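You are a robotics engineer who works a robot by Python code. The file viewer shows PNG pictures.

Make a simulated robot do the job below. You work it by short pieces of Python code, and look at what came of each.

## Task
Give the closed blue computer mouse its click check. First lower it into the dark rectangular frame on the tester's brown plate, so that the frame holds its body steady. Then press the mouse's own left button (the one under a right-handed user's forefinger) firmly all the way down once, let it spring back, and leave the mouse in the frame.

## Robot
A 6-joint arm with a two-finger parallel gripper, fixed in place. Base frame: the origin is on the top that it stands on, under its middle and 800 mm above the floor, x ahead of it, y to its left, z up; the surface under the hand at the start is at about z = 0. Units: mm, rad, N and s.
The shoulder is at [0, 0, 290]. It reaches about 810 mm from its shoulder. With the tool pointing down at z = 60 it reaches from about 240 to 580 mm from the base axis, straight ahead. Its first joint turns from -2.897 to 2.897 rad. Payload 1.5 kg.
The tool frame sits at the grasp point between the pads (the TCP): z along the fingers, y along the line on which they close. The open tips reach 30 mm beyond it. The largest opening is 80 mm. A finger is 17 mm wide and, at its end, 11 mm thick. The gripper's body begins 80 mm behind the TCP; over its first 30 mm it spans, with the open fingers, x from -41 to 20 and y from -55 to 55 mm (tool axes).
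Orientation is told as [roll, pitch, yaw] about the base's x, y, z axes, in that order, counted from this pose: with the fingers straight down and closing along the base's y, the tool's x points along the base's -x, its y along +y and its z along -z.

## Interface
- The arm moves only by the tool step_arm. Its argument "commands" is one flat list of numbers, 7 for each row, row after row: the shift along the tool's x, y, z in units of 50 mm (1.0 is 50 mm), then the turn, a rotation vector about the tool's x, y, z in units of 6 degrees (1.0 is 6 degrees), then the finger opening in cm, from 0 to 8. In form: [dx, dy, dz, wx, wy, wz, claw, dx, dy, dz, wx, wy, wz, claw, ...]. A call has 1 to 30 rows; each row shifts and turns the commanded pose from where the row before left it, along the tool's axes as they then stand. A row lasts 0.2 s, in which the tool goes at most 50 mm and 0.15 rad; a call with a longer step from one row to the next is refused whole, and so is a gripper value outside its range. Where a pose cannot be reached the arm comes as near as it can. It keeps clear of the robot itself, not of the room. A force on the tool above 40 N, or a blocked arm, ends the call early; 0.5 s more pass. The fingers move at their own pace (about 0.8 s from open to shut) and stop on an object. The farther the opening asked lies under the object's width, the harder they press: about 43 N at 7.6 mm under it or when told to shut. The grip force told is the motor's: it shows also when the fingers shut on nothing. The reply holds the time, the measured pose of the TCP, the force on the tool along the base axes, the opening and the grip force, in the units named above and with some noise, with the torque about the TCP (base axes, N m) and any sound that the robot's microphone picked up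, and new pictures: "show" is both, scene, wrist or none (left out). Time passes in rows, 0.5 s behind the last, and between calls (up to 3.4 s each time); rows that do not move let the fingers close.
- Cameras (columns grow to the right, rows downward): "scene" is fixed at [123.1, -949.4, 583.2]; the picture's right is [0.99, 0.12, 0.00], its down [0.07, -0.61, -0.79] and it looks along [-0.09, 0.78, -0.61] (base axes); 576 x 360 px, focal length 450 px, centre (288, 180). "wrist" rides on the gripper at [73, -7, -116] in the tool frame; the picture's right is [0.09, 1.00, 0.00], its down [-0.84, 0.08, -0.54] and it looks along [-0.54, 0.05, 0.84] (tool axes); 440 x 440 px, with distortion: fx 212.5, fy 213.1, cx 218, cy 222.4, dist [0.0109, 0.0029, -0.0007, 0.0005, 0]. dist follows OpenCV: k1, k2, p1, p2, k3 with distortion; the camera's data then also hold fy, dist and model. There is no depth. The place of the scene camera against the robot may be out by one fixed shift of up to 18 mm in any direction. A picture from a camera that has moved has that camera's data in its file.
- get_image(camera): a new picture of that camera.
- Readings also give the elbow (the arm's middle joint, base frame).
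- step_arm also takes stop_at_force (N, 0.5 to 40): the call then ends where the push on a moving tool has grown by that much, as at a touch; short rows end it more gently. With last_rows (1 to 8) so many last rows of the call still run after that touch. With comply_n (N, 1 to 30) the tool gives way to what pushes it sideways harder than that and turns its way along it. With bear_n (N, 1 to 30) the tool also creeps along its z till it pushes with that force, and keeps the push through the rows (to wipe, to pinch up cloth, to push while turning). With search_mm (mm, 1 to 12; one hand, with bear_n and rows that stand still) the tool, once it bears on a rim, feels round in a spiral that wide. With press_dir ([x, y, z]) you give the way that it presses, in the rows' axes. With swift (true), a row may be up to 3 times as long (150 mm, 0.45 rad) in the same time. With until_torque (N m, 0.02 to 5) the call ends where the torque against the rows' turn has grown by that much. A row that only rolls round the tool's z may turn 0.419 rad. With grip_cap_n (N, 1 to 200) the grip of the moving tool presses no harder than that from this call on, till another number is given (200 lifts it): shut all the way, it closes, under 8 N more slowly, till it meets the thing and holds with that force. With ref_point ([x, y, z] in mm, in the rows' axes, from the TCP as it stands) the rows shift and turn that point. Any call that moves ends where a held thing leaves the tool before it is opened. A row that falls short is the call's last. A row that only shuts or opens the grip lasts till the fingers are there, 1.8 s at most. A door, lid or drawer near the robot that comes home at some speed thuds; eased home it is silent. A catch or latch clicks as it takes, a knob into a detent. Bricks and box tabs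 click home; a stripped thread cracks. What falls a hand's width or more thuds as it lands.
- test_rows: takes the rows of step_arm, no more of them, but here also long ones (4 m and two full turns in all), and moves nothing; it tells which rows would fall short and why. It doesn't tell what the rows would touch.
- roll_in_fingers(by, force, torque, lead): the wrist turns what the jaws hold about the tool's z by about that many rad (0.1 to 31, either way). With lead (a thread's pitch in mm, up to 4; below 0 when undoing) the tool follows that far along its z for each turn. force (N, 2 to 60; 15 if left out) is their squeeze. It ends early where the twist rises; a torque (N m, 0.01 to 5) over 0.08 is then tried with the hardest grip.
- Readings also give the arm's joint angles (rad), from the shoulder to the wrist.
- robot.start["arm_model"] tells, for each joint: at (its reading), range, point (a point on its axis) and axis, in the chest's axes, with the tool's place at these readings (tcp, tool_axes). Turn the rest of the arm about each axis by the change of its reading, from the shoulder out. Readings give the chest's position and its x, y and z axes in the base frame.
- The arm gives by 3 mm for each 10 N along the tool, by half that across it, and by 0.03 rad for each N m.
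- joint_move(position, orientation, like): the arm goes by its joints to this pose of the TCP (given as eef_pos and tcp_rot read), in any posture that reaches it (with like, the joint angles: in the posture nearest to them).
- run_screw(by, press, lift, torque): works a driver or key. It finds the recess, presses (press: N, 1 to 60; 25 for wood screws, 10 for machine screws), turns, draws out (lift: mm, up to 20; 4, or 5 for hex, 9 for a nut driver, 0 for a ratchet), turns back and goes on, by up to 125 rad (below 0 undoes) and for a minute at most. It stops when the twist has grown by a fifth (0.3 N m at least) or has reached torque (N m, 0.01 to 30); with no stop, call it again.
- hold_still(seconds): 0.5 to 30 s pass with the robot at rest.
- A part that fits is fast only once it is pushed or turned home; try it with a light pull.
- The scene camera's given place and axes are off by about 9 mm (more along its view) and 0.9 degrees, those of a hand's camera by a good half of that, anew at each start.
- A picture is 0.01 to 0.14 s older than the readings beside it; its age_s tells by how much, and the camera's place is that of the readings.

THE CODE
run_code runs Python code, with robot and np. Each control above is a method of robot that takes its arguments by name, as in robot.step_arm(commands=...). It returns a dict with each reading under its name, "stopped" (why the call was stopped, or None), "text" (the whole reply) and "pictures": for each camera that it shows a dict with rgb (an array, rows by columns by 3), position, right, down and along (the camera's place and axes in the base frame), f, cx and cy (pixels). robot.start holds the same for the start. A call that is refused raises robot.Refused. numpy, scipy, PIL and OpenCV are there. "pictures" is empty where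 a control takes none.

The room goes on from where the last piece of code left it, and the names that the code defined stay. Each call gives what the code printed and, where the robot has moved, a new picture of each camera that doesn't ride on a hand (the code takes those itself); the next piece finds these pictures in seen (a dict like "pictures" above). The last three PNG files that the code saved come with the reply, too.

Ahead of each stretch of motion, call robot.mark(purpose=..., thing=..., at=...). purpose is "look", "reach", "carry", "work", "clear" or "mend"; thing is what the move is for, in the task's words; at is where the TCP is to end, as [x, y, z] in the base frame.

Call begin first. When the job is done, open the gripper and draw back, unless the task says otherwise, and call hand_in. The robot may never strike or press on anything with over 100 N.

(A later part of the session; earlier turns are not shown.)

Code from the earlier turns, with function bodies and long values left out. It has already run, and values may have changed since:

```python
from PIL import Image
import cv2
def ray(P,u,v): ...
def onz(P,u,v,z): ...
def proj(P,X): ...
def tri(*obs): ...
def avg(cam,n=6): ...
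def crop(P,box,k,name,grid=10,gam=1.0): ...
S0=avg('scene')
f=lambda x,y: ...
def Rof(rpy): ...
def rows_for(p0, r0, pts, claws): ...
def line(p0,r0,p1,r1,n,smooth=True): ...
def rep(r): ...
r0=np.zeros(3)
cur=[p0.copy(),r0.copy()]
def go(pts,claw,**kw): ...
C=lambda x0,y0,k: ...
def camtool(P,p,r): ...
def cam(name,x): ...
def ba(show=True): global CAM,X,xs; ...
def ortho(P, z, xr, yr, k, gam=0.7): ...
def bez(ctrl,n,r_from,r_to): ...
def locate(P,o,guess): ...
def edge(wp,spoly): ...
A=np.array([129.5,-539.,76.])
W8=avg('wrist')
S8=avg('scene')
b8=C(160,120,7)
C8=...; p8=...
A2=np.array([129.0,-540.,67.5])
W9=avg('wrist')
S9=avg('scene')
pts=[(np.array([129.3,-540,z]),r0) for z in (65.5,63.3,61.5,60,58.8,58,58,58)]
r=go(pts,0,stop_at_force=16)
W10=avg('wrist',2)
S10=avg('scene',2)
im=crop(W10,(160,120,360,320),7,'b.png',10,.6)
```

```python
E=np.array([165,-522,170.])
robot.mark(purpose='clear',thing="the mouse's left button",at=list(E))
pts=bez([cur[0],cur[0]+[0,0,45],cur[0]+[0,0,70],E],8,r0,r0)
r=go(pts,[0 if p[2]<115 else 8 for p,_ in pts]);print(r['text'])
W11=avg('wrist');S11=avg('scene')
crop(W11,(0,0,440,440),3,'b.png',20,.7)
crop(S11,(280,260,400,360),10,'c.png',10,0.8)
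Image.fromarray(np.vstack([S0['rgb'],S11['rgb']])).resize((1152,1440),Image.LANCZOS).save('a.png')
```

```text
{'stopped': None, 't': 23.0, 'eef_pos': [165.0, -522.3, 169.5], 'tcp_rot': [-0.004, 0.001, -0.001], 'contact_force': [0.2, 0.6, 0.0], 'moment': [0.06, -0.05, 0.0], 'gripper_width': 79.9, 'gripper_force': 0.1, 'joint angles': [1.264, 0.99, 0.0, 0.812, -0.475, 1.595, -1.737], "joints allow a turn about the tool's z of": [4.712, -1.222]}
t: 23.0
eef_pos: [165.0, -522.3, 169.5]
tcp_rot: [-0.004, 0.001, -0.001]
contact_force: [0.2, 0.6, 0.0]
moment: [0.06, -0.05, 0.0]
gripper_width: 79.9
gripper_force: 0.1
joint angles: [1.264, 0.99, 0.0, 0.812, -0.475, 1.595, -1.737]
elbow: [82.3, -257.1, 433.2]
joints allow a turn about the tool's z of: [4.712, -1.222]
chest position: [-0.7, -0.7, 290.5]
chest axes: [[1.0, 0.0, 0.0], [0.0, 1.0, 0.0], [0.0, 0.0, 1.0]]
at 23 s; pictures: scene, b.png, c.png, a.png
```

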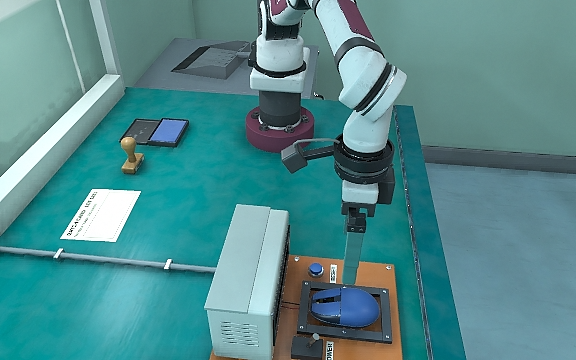

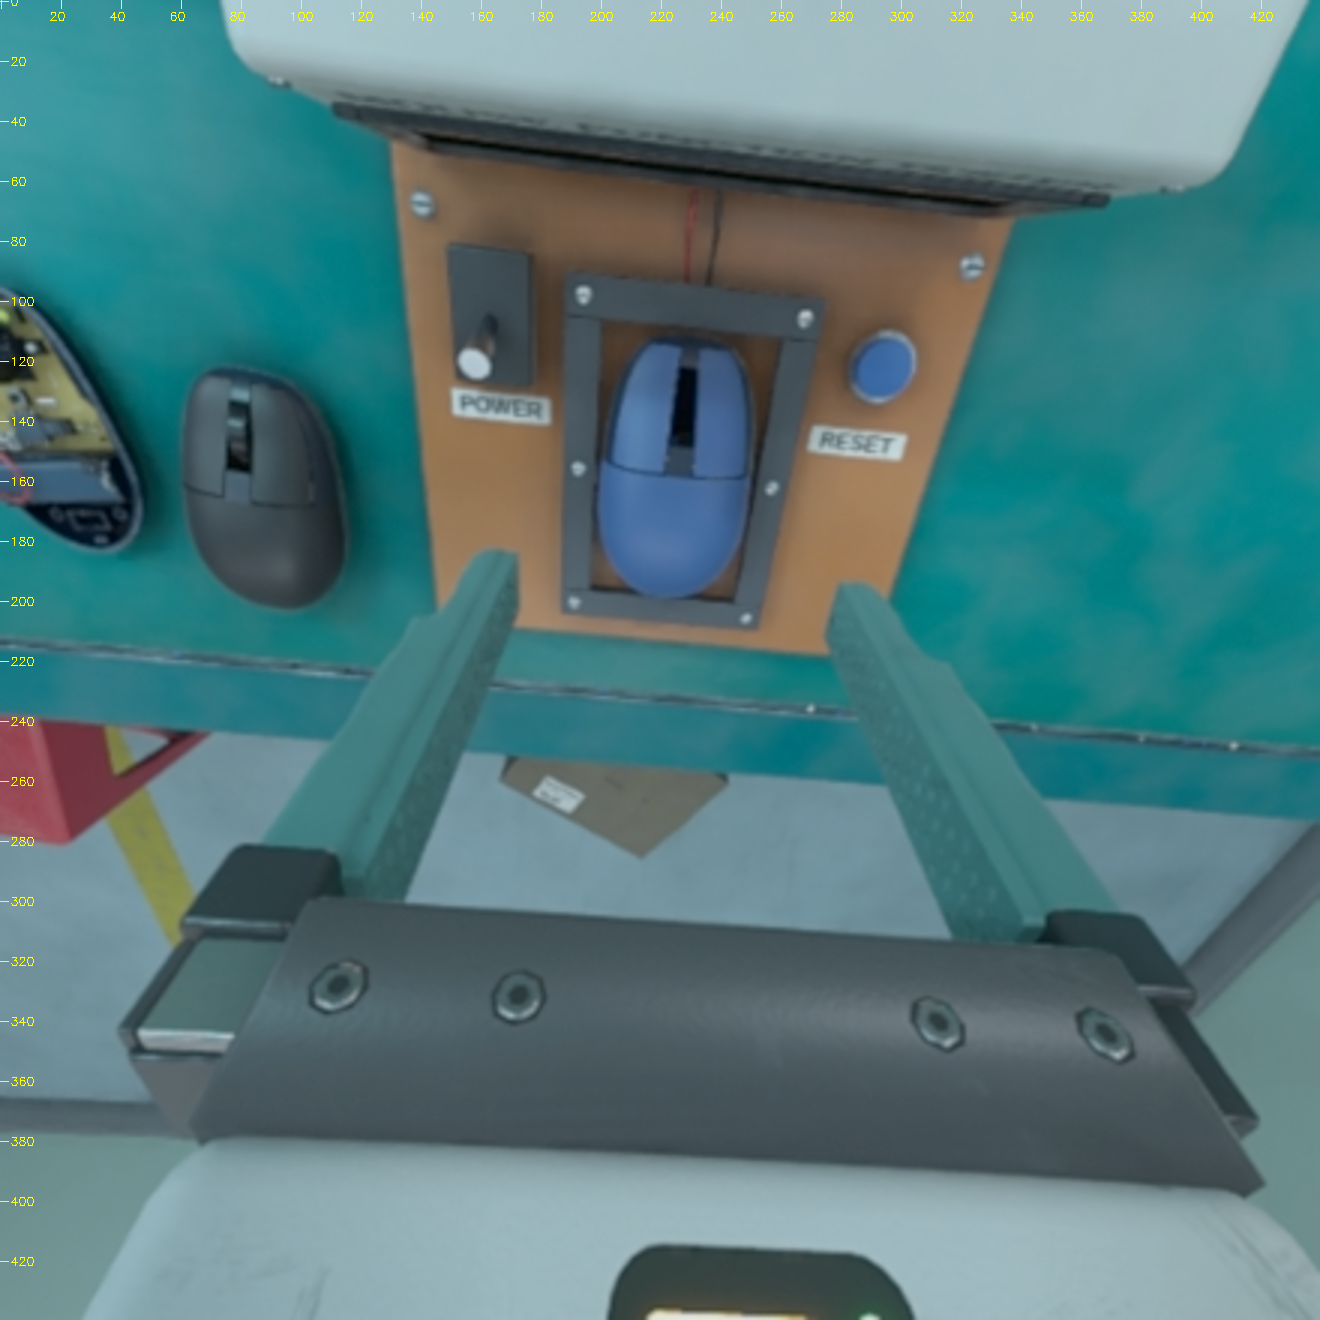

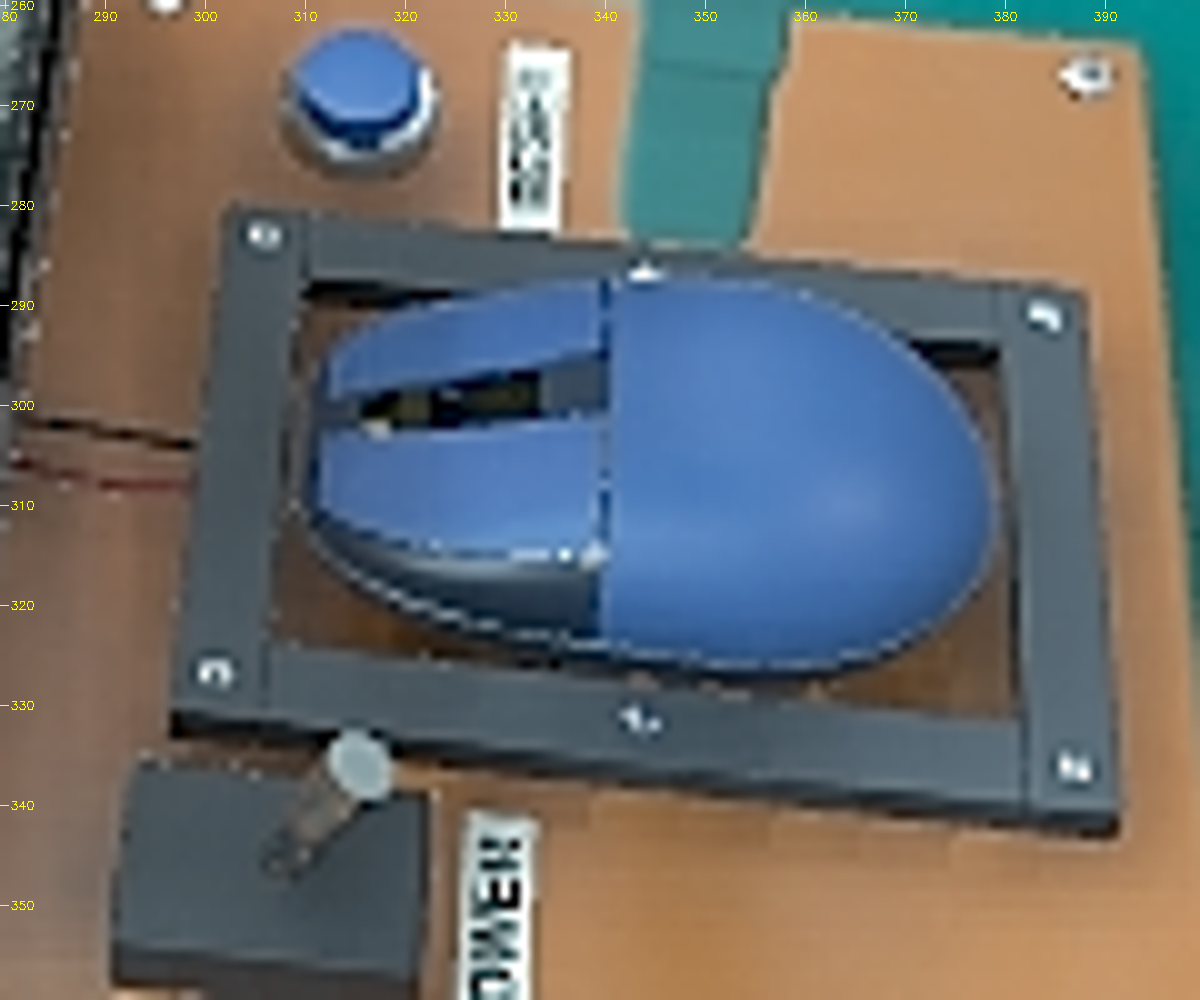

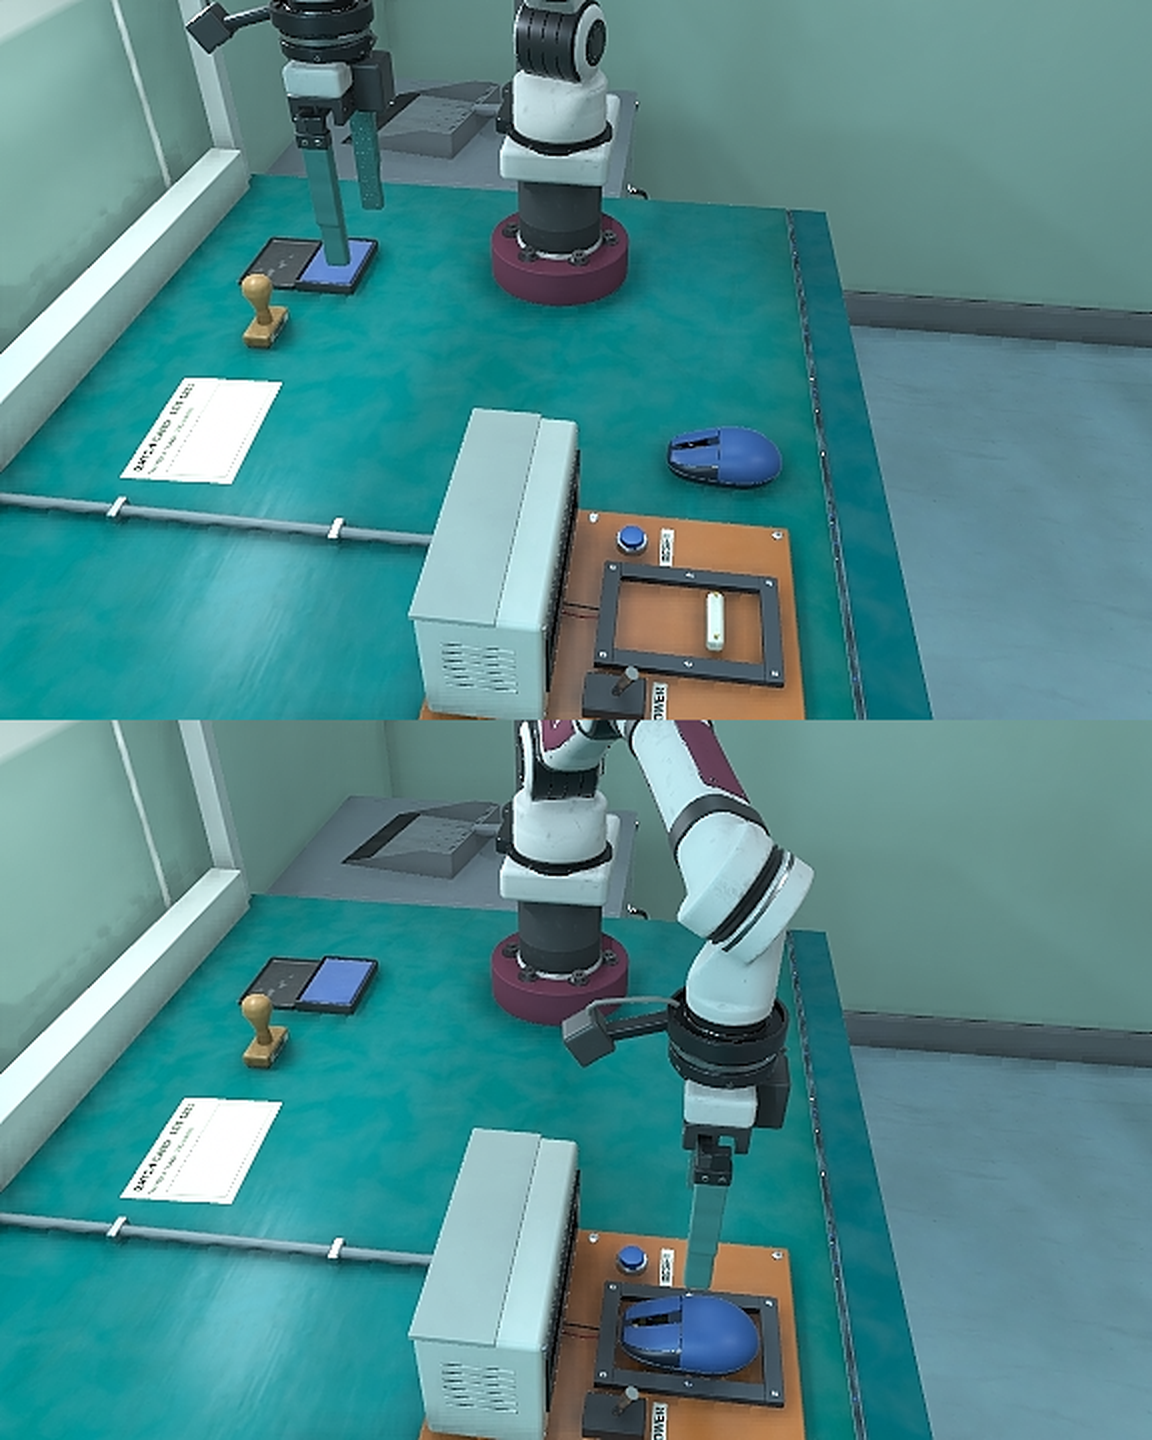

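Request:
hand_in()

```text
Handed in.
```

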